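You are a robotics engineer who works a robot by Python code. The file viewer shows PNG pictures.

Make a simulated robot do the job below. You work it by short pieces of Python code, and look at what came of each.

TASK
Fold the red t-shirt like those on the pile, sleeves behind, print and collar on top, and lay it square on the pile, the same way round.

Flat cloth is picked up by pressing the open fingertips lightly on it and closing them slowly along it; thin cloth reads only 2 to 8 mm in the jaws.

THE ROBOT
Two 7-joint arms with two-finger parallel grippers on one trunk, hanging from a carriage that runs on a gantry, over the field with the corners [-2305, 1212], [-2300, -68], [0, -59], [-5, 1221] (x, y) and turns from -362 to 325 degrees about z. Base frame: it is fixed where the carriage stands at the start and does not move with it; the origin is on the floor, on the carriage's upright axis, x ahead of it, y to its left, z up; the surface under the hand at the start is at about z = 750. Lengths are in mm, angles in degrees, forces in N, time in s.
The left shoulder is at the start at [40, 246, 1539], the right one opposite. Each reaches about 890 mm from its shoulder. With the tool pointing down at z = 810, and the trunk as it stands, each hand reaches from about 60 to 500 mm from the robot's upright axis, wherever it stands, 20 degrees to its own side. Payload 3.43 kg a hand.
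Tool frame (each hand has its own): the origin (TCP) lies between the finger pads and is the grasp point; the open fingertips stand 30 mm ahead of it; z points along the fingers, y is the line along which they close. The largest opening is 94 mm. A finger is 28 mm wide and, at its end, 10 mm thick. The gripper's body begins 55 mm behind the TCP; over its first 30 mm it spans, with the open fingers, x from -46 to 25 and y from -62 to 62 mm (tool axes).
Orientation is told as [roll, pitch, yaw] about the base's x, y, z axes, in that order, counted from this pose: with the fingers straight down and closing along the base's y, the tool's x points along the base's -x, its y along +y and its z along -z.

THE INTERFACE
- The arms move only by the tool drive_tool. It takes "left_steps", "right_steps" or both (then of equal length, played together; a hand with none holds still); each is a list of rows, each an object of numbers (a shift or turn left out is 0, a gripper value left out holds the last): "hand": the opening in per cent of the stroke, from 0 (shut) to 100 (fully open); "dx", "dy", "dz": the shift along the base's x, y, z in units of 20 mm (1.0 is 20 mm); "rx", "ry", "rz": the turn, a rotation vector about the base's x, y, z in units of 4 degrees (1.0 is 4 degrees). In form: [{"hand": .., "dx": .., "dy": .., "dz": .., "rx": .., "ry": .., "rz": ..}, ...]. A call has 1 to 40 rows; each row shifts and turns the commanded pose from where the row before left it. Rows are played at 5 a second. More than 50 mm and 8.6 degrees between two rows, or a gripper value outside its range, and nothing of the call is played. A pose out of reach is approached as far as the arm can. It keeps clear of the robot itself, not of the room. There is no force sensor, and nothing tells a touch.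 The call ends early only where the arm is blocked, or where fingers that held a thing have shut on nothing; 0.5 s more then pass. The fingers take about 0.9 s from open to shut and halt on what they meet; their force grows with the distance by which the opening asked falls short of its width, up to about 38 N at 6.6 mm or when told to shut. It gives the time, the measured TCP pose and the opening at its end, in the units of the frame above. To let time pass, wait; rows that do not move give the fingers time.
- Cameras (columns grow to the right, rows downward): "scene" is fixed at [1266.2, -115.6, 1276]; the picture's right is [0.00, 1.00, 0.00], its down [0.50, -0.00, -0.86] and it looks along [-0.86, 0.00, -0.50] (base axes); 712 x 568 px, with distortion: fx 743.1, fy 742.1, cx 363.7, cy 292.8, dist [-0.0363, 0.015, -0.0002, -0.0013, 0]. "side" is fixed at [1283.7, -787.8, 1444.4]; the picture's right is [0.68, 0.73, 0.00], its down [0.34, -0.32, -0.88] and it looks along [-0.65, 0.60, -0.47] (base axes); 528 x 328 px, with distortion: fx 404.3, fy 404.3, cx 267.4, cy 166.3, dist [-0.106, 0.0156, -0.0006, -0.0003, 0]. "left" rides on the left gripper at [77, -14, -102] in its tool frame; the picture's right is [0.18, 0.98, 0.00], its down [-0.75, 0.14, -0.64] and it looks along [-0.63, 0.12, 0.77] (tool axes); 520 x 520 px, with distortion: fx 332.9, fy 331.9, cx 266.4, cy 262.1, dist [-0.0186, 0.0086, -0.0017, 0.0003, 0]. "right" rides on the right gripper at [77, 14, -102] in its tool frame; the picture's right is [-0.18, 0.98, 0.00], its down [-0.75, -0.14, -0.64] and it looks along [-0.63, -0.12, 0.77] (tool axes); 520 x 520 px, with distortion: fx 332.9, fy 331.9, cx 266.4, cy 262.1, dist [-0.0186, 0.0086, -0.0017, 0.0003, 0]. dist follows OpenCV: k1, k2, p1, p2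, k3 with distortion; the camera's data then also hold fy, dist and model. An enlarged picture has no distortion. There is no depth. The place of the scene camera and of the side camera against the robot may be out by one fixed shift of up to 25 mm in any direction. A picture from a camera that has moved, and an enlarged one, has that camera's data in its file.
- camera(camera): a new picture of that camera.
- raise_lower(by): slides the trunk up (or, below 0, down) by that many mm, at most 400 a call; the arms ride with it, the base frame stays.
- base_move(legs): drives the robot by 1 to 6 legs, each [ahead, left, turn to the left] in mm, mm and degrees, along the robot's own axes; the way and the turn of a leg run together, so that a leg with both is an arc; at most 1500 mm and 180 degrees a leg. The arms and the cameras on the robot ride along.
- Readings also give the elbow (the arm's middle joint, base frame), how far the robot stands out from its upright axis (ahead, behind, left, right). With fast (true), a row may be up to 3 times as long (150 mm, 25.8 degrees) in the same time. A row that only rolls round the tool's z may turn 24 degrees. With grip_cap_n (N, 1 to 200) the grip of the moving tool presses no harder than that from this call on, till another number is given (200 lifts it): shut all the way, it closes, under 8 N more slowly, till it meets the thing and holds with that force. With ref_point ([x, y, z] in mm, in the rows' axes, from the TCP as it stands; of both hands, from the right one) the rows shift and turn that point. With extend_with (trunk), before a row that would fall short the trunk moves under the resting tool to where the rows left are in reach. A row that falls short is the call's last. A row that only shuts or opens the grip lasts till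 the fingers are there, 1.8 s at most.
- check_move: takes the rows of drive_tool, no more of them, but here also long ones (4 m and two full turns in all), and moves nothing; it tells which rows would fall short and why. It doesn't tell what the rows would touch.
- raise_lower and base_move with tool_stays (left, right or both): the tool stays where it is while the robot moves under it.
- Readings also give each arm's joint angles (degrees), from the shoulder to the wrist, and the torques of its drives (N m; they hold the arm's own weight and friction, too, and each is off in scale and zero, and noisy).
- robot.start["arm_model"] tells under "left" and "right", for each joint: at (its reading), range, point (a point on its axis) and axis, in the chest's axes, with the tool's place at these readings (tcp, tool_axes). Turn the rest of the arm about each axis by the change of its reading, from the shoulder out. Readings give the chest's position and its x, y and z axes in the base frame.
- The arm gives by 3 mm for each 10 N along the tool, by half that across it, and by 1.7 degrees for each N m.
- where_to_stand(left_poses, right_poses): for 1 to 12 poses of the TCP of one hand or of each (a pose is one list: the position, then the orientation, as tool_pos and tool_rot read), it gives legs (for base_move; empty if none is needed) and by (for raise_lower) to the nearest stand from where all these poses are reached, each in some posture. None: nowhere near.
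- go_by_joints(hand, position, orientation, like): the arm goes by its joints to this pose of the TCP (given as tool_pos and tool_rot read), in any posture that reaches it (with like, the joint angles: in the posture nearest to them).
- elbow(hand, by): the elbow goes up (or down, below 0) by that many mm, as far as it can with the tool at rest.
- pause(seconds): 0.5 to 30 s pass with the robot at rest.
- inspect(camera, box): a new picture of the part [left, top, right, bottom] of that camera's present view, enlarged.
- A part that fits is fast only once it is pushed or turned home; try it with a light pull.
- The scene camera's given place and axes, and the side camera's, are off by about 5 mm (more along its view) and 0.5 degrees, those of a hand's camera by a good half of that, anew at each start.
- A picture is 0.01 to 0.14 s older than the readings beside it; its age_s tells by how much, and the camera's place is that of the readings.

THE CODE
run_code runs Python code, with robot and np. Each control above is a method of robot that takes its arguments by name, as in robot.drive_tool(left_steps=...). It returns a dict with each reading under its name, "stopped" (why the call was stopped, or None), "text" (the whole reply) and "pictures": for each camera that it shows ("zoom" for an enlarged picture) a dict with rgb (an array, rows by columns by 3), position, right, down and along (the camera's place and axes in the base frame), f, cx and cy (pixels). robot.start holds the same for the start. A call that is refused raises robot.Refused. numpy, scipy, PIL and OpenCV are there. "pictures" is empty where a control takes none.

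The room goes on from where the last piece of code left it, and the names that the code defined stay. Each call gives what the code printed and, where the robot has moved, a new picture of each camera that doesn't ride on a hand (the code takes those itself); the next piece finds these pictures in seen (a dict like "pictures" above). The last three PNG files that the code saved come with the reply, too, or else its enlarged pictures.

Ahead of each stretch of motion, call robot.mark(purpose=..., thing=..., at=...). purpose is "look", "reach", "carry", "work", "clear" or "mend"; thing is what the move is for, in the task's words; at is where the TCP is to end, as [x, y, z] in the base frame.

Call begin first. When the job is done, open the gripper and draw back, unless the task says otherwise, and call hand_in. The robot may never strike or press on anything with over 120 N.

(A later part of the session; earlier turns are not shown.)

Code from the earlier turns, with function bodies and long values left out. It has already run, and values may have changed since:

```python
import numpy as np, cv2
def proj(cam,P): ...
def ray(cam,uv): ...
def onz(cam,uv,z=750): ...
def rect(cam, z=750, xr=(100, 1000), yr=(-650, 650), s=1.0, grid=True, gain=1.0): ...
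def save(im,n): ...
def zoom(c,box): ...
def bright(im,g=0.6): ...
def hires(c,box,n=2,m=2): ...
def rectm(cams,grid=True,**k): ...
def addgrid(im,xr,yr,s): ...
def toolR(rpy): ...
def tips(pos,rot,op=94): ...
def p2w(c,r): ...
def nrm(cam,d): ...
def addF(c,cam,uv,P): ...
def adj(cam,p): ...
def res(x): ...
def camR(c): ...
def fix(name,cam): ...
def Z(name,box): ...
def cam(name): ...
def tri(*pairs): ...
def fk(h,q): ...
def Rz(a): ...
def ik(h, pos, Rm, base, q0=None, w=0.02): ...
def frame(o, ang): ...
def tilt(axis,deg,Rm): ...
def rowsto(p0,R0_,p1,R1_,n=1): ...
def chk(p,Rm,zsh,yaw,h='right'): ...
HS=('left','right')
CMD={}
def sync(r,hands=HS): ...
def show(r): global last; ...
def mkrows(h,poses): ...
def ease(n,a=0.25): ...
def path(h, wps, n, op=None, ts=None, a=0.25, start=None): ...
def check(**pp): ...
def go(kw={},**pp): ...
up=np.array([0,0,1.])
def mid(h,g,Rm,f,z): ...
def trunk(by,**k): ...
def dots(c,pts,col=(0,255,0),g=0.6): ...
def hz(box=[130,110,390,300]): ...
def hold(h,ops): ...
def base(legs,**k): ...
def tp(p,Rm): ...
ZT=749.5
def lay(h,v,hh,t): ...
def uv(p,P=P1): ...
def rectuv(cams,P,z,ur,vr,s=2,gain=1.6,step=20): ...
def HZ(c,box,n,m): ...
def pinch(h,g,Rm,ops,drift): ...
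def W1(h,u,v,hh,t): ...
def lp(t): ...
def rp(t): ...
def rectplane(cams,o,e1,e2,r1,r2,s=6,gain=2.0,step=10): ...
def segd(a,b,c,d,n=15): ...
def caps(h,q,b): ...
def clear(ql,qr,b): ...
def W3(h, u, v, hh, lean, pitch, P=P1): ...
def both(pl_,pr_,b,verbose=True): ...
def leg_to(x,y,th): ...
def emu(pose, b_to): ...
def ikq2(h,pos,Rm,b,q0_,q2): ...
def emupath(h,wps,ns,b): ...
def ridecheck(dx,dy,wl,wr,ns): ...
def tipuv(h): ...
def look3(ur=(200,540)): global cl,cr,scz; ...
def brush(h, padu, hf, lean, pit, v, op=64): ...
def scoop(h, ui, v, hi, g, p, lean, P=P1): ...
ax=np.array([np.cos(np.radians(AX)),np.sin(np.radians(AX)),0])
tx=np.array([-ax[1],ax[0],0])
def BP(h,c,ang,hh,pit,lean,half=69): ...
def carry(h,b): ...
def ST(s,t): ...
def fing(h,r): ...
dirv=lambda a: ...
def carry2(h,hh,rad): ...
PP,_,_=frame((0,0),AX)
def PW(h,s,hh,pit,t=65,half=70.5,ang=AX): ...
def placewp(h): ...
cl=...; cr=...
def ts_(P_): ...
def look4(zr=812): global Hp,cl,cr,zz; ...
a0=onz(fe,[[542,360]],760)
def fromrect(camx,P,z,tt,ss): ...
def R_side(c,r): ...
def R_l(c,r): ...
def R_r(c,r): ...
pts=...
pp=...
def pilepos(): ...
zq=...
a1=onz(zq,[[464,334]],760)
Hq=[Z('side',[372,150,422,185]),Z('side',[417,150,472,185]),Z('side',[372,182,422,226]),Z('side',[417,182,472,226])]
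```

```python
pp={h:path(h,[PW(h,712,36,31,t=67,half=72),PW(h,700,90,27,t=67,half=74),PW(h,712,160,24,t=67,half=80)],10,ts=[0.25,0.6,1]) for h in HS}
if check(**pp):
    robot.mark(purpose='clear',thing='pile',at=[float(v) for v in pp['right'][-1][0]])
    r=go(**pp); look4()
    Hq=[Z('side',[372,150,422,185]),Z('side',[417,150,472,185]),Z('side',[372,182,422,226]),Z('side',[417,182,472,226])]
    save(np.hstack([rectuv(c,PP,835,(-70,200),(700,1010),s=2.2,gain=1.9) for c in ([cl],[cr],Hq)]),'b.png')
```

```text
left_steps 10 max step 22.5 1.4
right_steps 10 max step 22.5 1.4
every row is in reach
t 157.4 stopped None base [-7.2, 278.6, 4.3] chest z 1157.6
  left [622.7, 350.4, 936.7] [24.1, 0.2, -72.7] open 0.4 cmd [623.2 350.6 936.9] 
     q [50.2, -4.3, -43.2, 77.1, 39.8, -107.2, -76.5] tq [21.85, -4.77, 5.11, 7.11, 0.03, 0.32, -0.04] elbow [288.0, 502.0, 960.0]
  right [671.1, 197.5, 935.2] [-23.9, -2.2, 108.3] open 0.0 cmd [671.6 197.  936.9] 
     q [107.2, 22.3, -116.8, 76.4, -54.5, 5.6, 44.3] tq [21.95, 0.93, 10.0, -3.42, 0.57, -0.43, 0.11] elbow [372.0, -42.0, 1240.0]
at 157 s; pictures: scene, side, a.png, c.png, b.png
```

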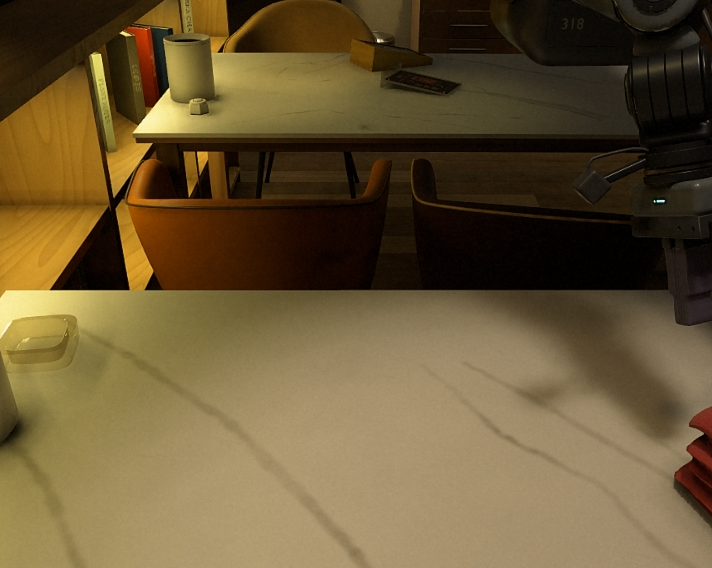

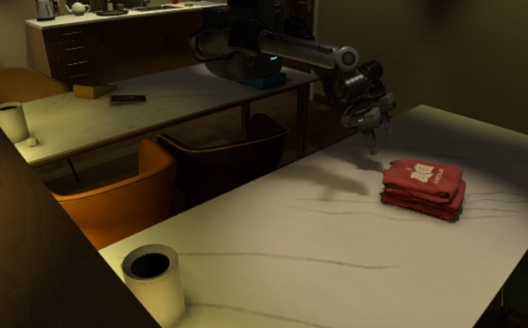

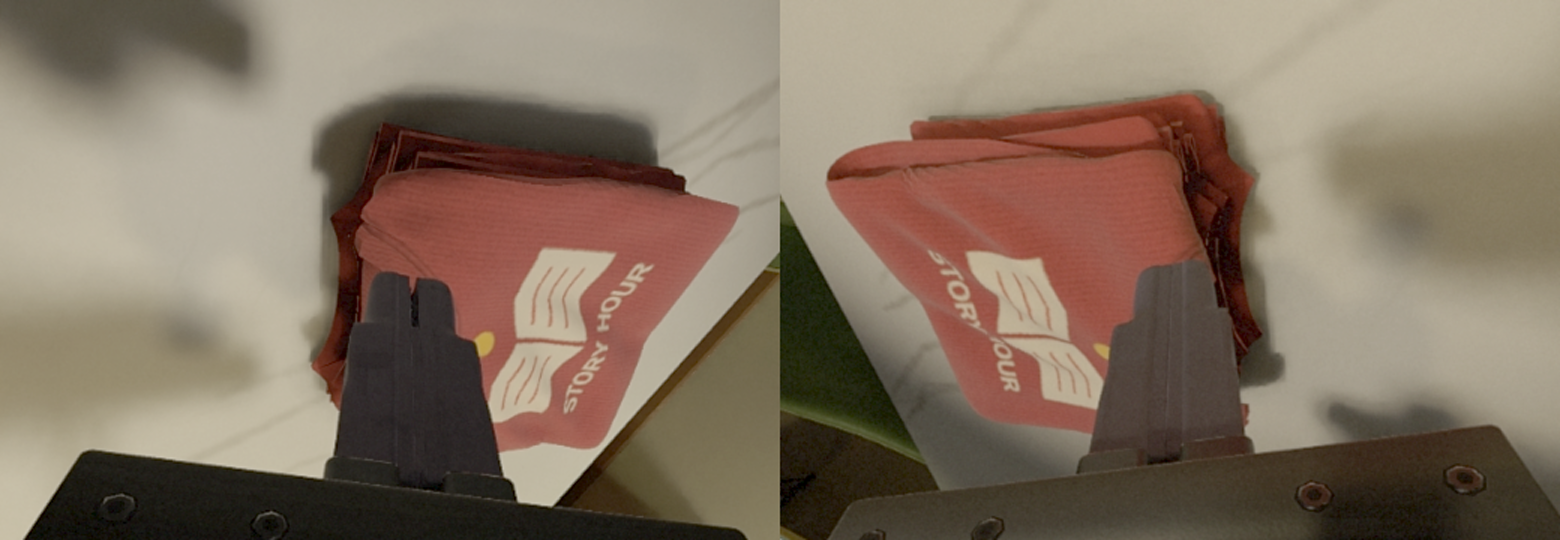

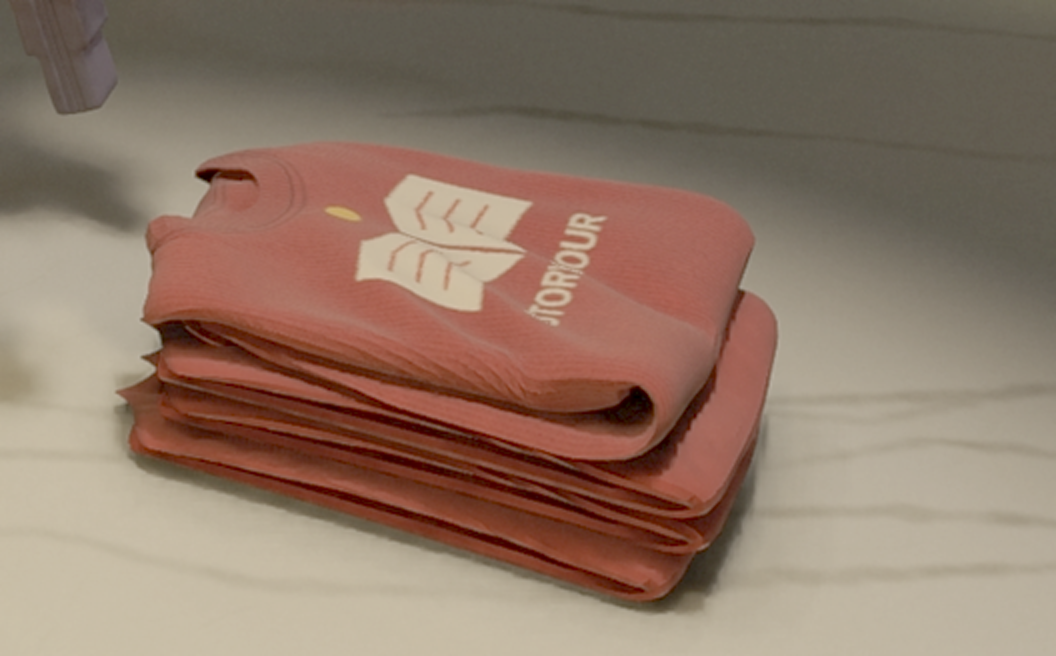

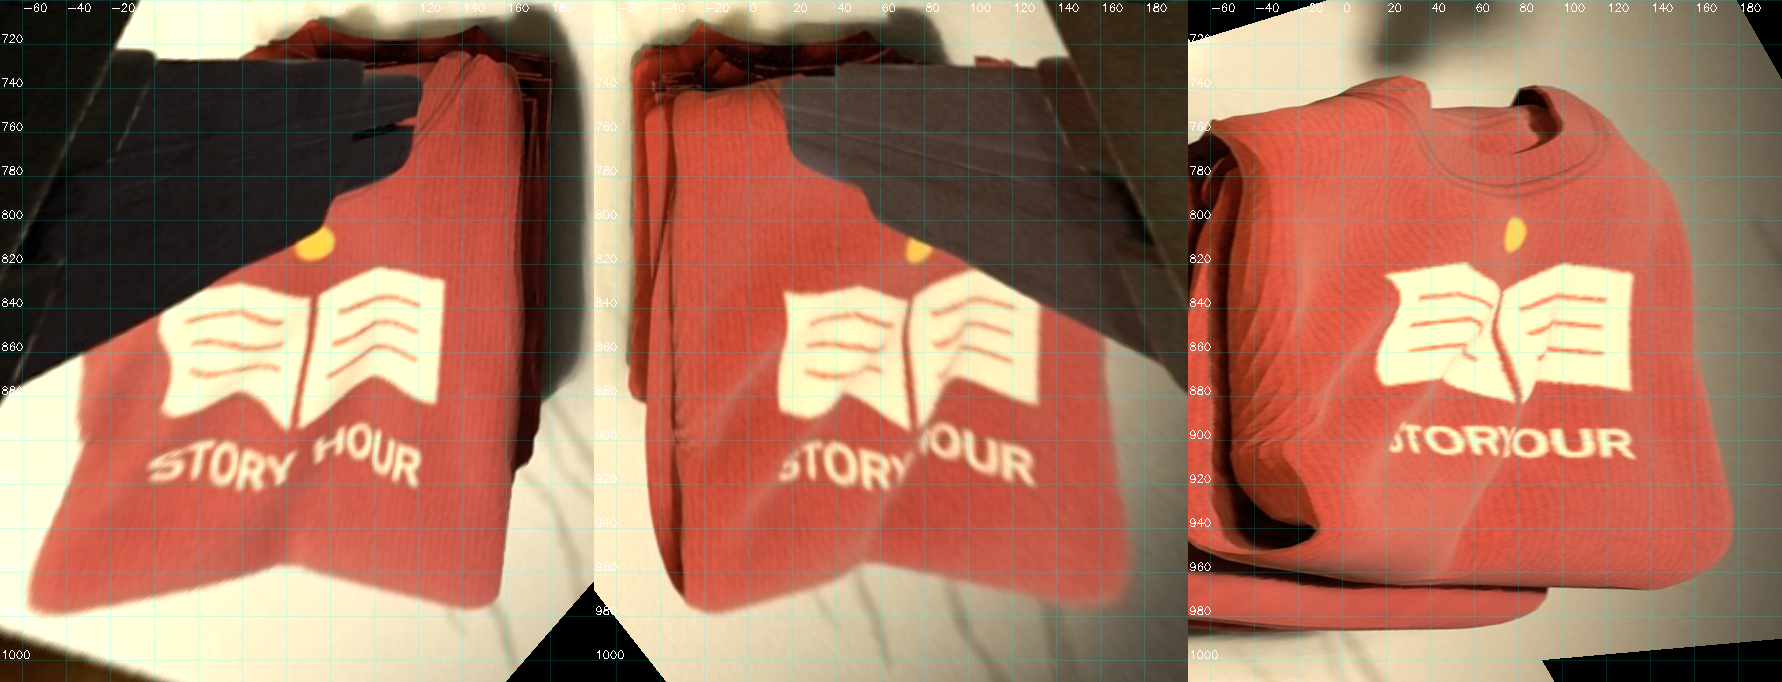

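```python
import inspect as _i
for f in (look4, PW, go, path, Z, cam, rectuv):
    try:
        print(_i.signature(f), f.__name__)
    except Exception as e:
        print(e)
look4()
r=robot.camera(camera="scene")
from PIL import Image
Image.fromarray(r["pictures"]["scene"]["rgb"]).save("b.png")
print(r["text"][:2500])
```

```text
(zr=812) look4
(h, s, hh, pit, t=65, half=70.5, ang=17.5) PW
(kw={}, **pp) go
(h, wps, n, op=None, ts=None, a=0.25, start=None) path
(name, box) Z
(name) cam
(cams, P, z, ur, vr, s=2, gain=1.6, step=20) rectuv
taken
at 157 s; pictures: a.png, c.png, b.png
```

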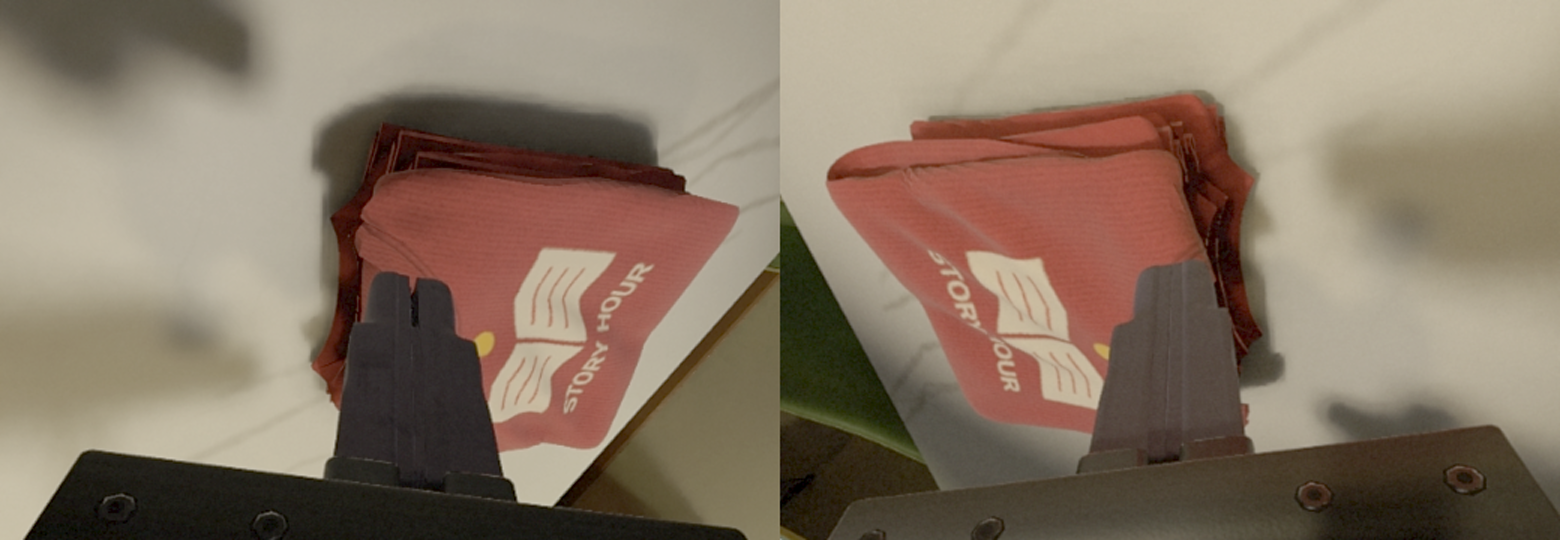

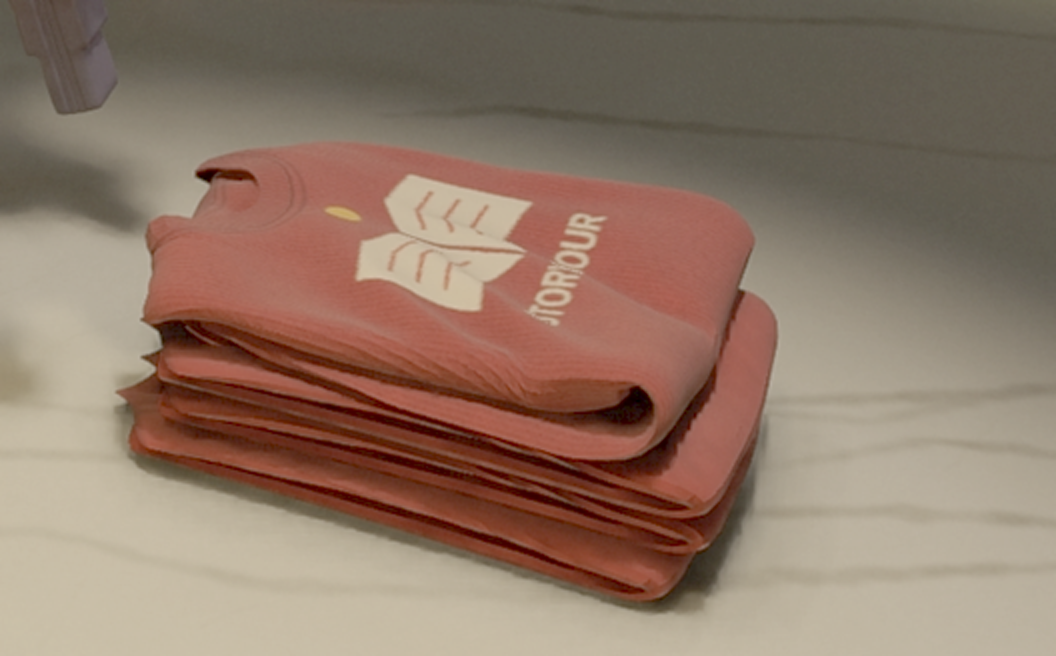

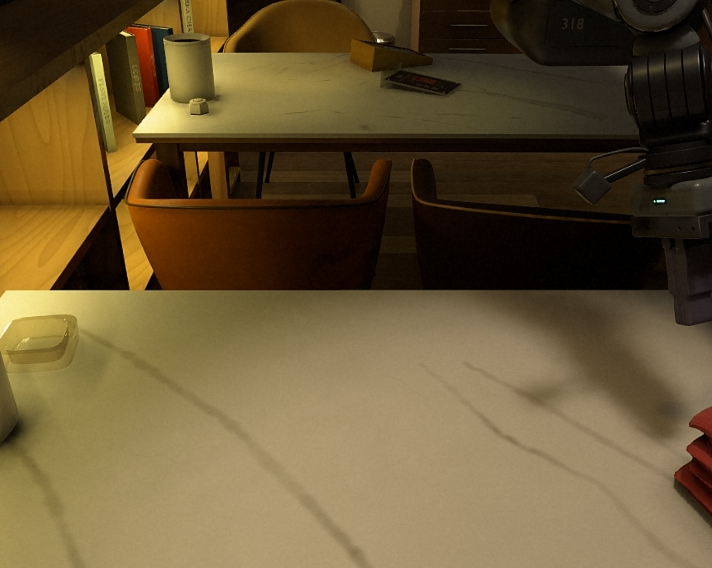

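```python
print(CMD)
d=-70*np.array(ax)+np.array([0,0,60.])
pl=path('left',[(np.array(CMD['left'][0])+d,CMD['left'][1])],6,op=94)
pr=path('right',[(np.array(CMD['right'][0])+d,CMD['right'][1])],6,op=94)
print(check(left=pl,right=pr))
```

```text
{'left': (array([623.20536748, 350.62967898, 936.90636373]), array([[-0.3007058 ,  0.87126379,  0.38791163],
       [ 0.95371695,  0.27470842,  0.12230807],
       [ 0.        ,  0.40673664, -0.91354546]])), 'right': (array([671.64021899, 197.03867482, 936.88966851]), array([[ 0.31406054, -0.87126379,  0.37718084],
       [-0.94886748, -0.27470842,  0.1555178 ],
       [-0.03188228, -0.40673664, -0.91298895]]))}
left_steps 6 max step 18.4 0.0
right_steps 6 max step 18.4 0.0
left hand would fall short: row 5, 6 (row 5: joint 6 at its end (1 is at the shoulder); short by 19.0 mm and 0.0 degrees; another posture of the arm reaches the last pose; with extend_with the robot looks for a place from which the rows are in reach)
False
at 157 s; pictures: scene, side
```

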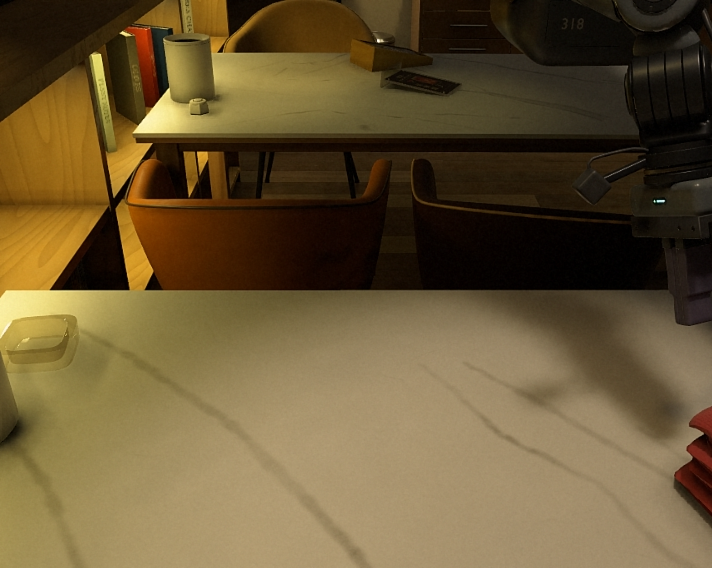

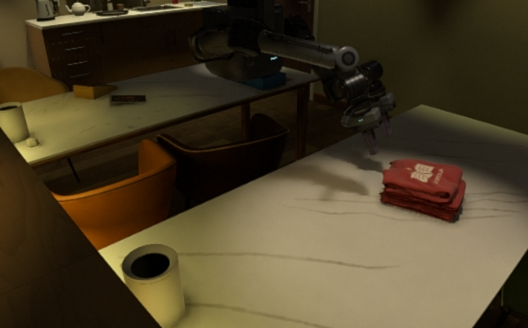

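```python
from scipy.spatial.transform import Rotation as _R
def back(h,ds,dz,dp):
    p,R=CMD[h]
    Rn=_R.from_rotvec(-np.radians(dp)*np.array(tx)).as_matrix()@R
    return (np.array(p)-ds*np.array(ax)+np.array([0,0,dz]),Rn)
print(ax,tx)
for ds,dz,dp in [(70,50,12),(70,40,10),(60,40,8)]:
    L=back('left',ds,dz,dp);Rr=back('right',ds,dz,dp)
    print(ds,dz,dp,L[1][:,2].round(2),Rr[1][:,2].round(2))
    pl=path('left',[L],6,op=94);pr=path('right',[Rr],6,op=94)
    ok=check(left=pl,right=pr);print(ok)
    if ok: break
print(pl)
```

```text
[0.95371695 0.3007058  0.        ] [-0.3007058   0.95371695  0.        ]
70 50 12 [ 0.56  0.18 -0.81] [ 0.55  0.21 -0.81]
left_steps 6 max step 17.2 2.4
right_steps 6 max step 17.2 2.4
every row is in reach
True
[(array([616.52934882, 348.52473839, 941.90636373]), array([[-3.00705800e-01,  8.62948897e-01,  4.06072928e-01],
       [ 9.53716951e-01,  2.72086742e-01,  1.28034302e-01],
       [ 1.11022302e-16,  4.25779292e-01, -9.04827052e-01]]), 94), (array([603.17731151, 344.31485719, 951.90636373]), array([[-3.00705800e-01,  8.45187375e-01,  4.41853282e-01],
       [ 9.53716951e-01,  2.66486556e-01,  1.39315805e-01],
       [ 1.94289029e-16,  4.63296035e-01, -8.86203579e-01]]), 94), (array([589.8252742 , 340.104976  , 961.90636373]), array([[-3.00705800e-01,  8.25943107e-01,  4.76858475e-01],
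       [ 9.53716951e-01,  2.60418861e-01,  1.50352900e-01],
       [ 3.05311332e-16,  5.00000000e-01, -8.66025404e-01]]), 94), (array([576.47323689, 335.89509481, 971.90636373]), array([[-3.00705800e-01,  8.05249855e-01,  5.11027097e-01],
       [ 9.53716951e-01,  2.53894304e-01,  1.61126225e-01],
       [ 3.88578059e-16,  5.35826795e-01, -8.44327926e-01]]), 94), (array([563.12119958, 331.68521361, 981.90636373]), array([[-3.00705800e-01,  7.83143920e-01,  5.44299204e-01],
       [ 9.53716951e-01,  2.46924329e-01,  1.71616880e-01],
       [ 4.99600361e-16,  5.70713568e-01, -8.21149209e-01]]), 94), (array([556.44518092, 329.58027302, 986.90636373]), array([[-3.00705800e-01,  7.71573221e-01,  5.60580759e-01],
       [ 9.53716951e-01,  2.43276102e-01,  1.76750434e-01],
       [ 5.55111512e-16,  5.87785252e-01, -8.09016994e-01]]), 94)]
at 157 s; pictures: scene, side
```

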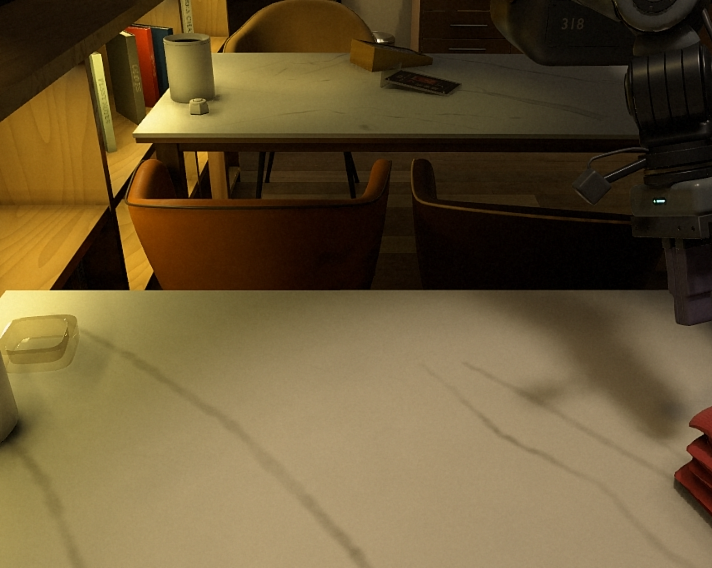

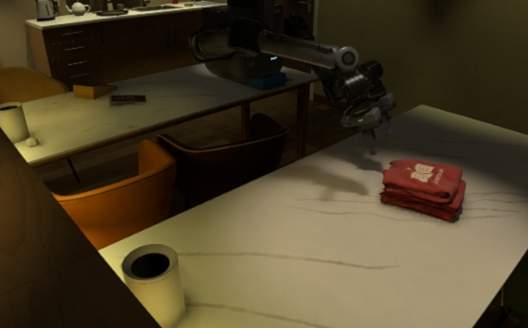

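```python
robot.mark(purpose="clear",thing="red t-shirt",at=[float(v) for v in Rr[0]])
go(left=pl,right=pr)
look4()
```

```text
t 159.1 stopped None base [-7.2, 278.6, 4.3] chest z 1156.8
  left [555.6, 329.3, 986.5] [36.0, 0.3, -72.8] open 93.9 cmd [556.4 329.6 986.9] 
     q [55.5, 6.7, -61.9, 98.4, 42.3, -115.5, -61.6] tq [19.72, -4.38, 8.34, 4.4, 0.23, 0.59, -0.05] elbow [299.0, 561.0, 977.0]
  right [604.0, 176.4, 985.7] [-35.5, -2.0, 108.5] open 94.0 cmd [604.9 176.  986.9] 
     q [114.6, 37.6, -114.4, 104.9, -53.2, -10.8, 52.9] tq [18.24, -0.77, 11.09, -3.31, 0.72, -0.37, 0.02] elbow [330.0, -127.0, 1264.0]
at 159 s; pictures: scene, side, a.png, c.png
```

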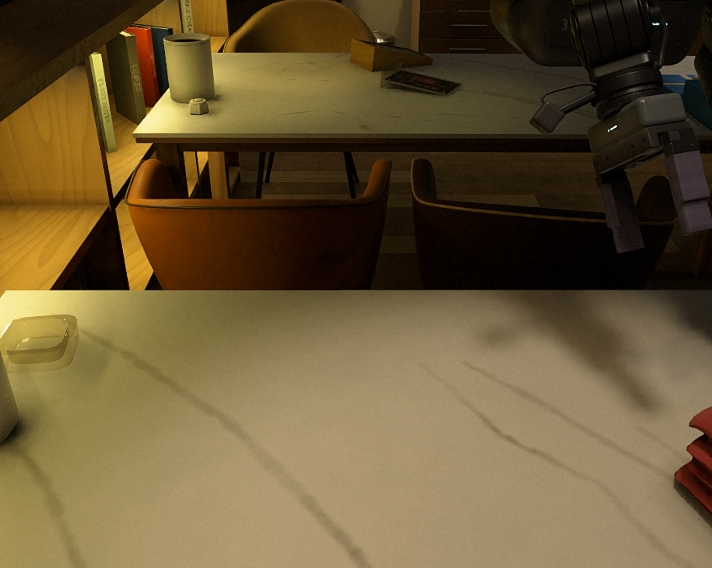

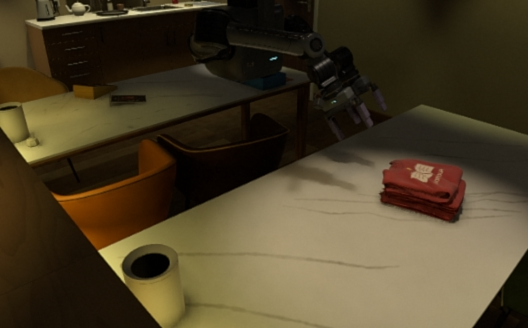

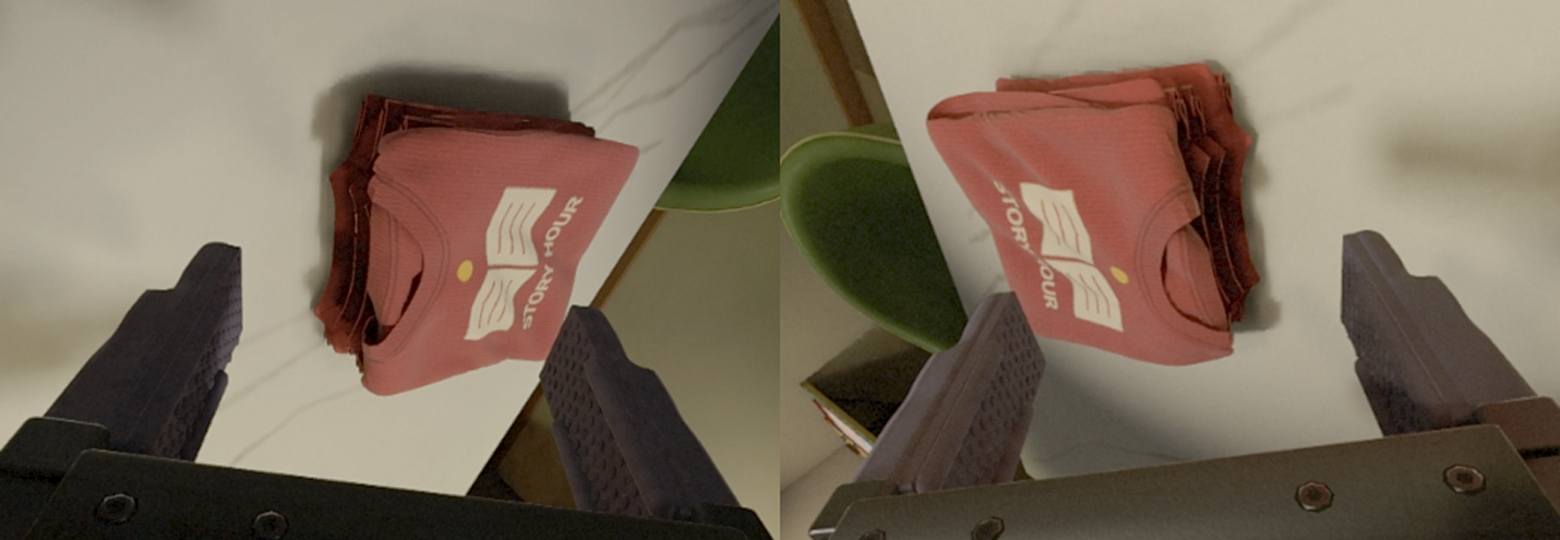

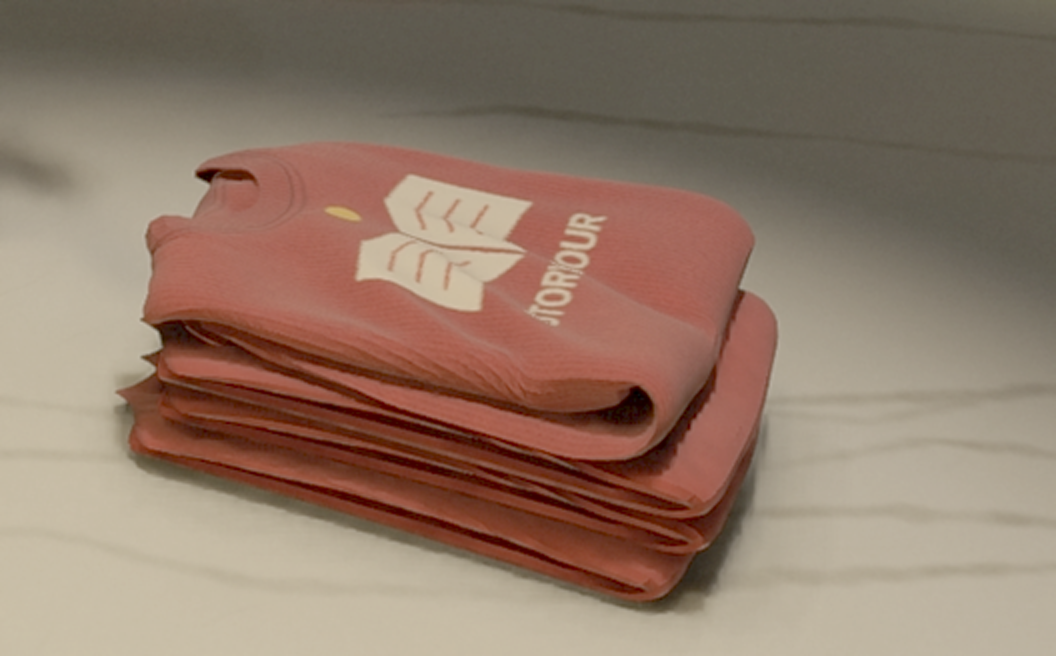

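Request:
hand_in()

```text
Handed in.
```

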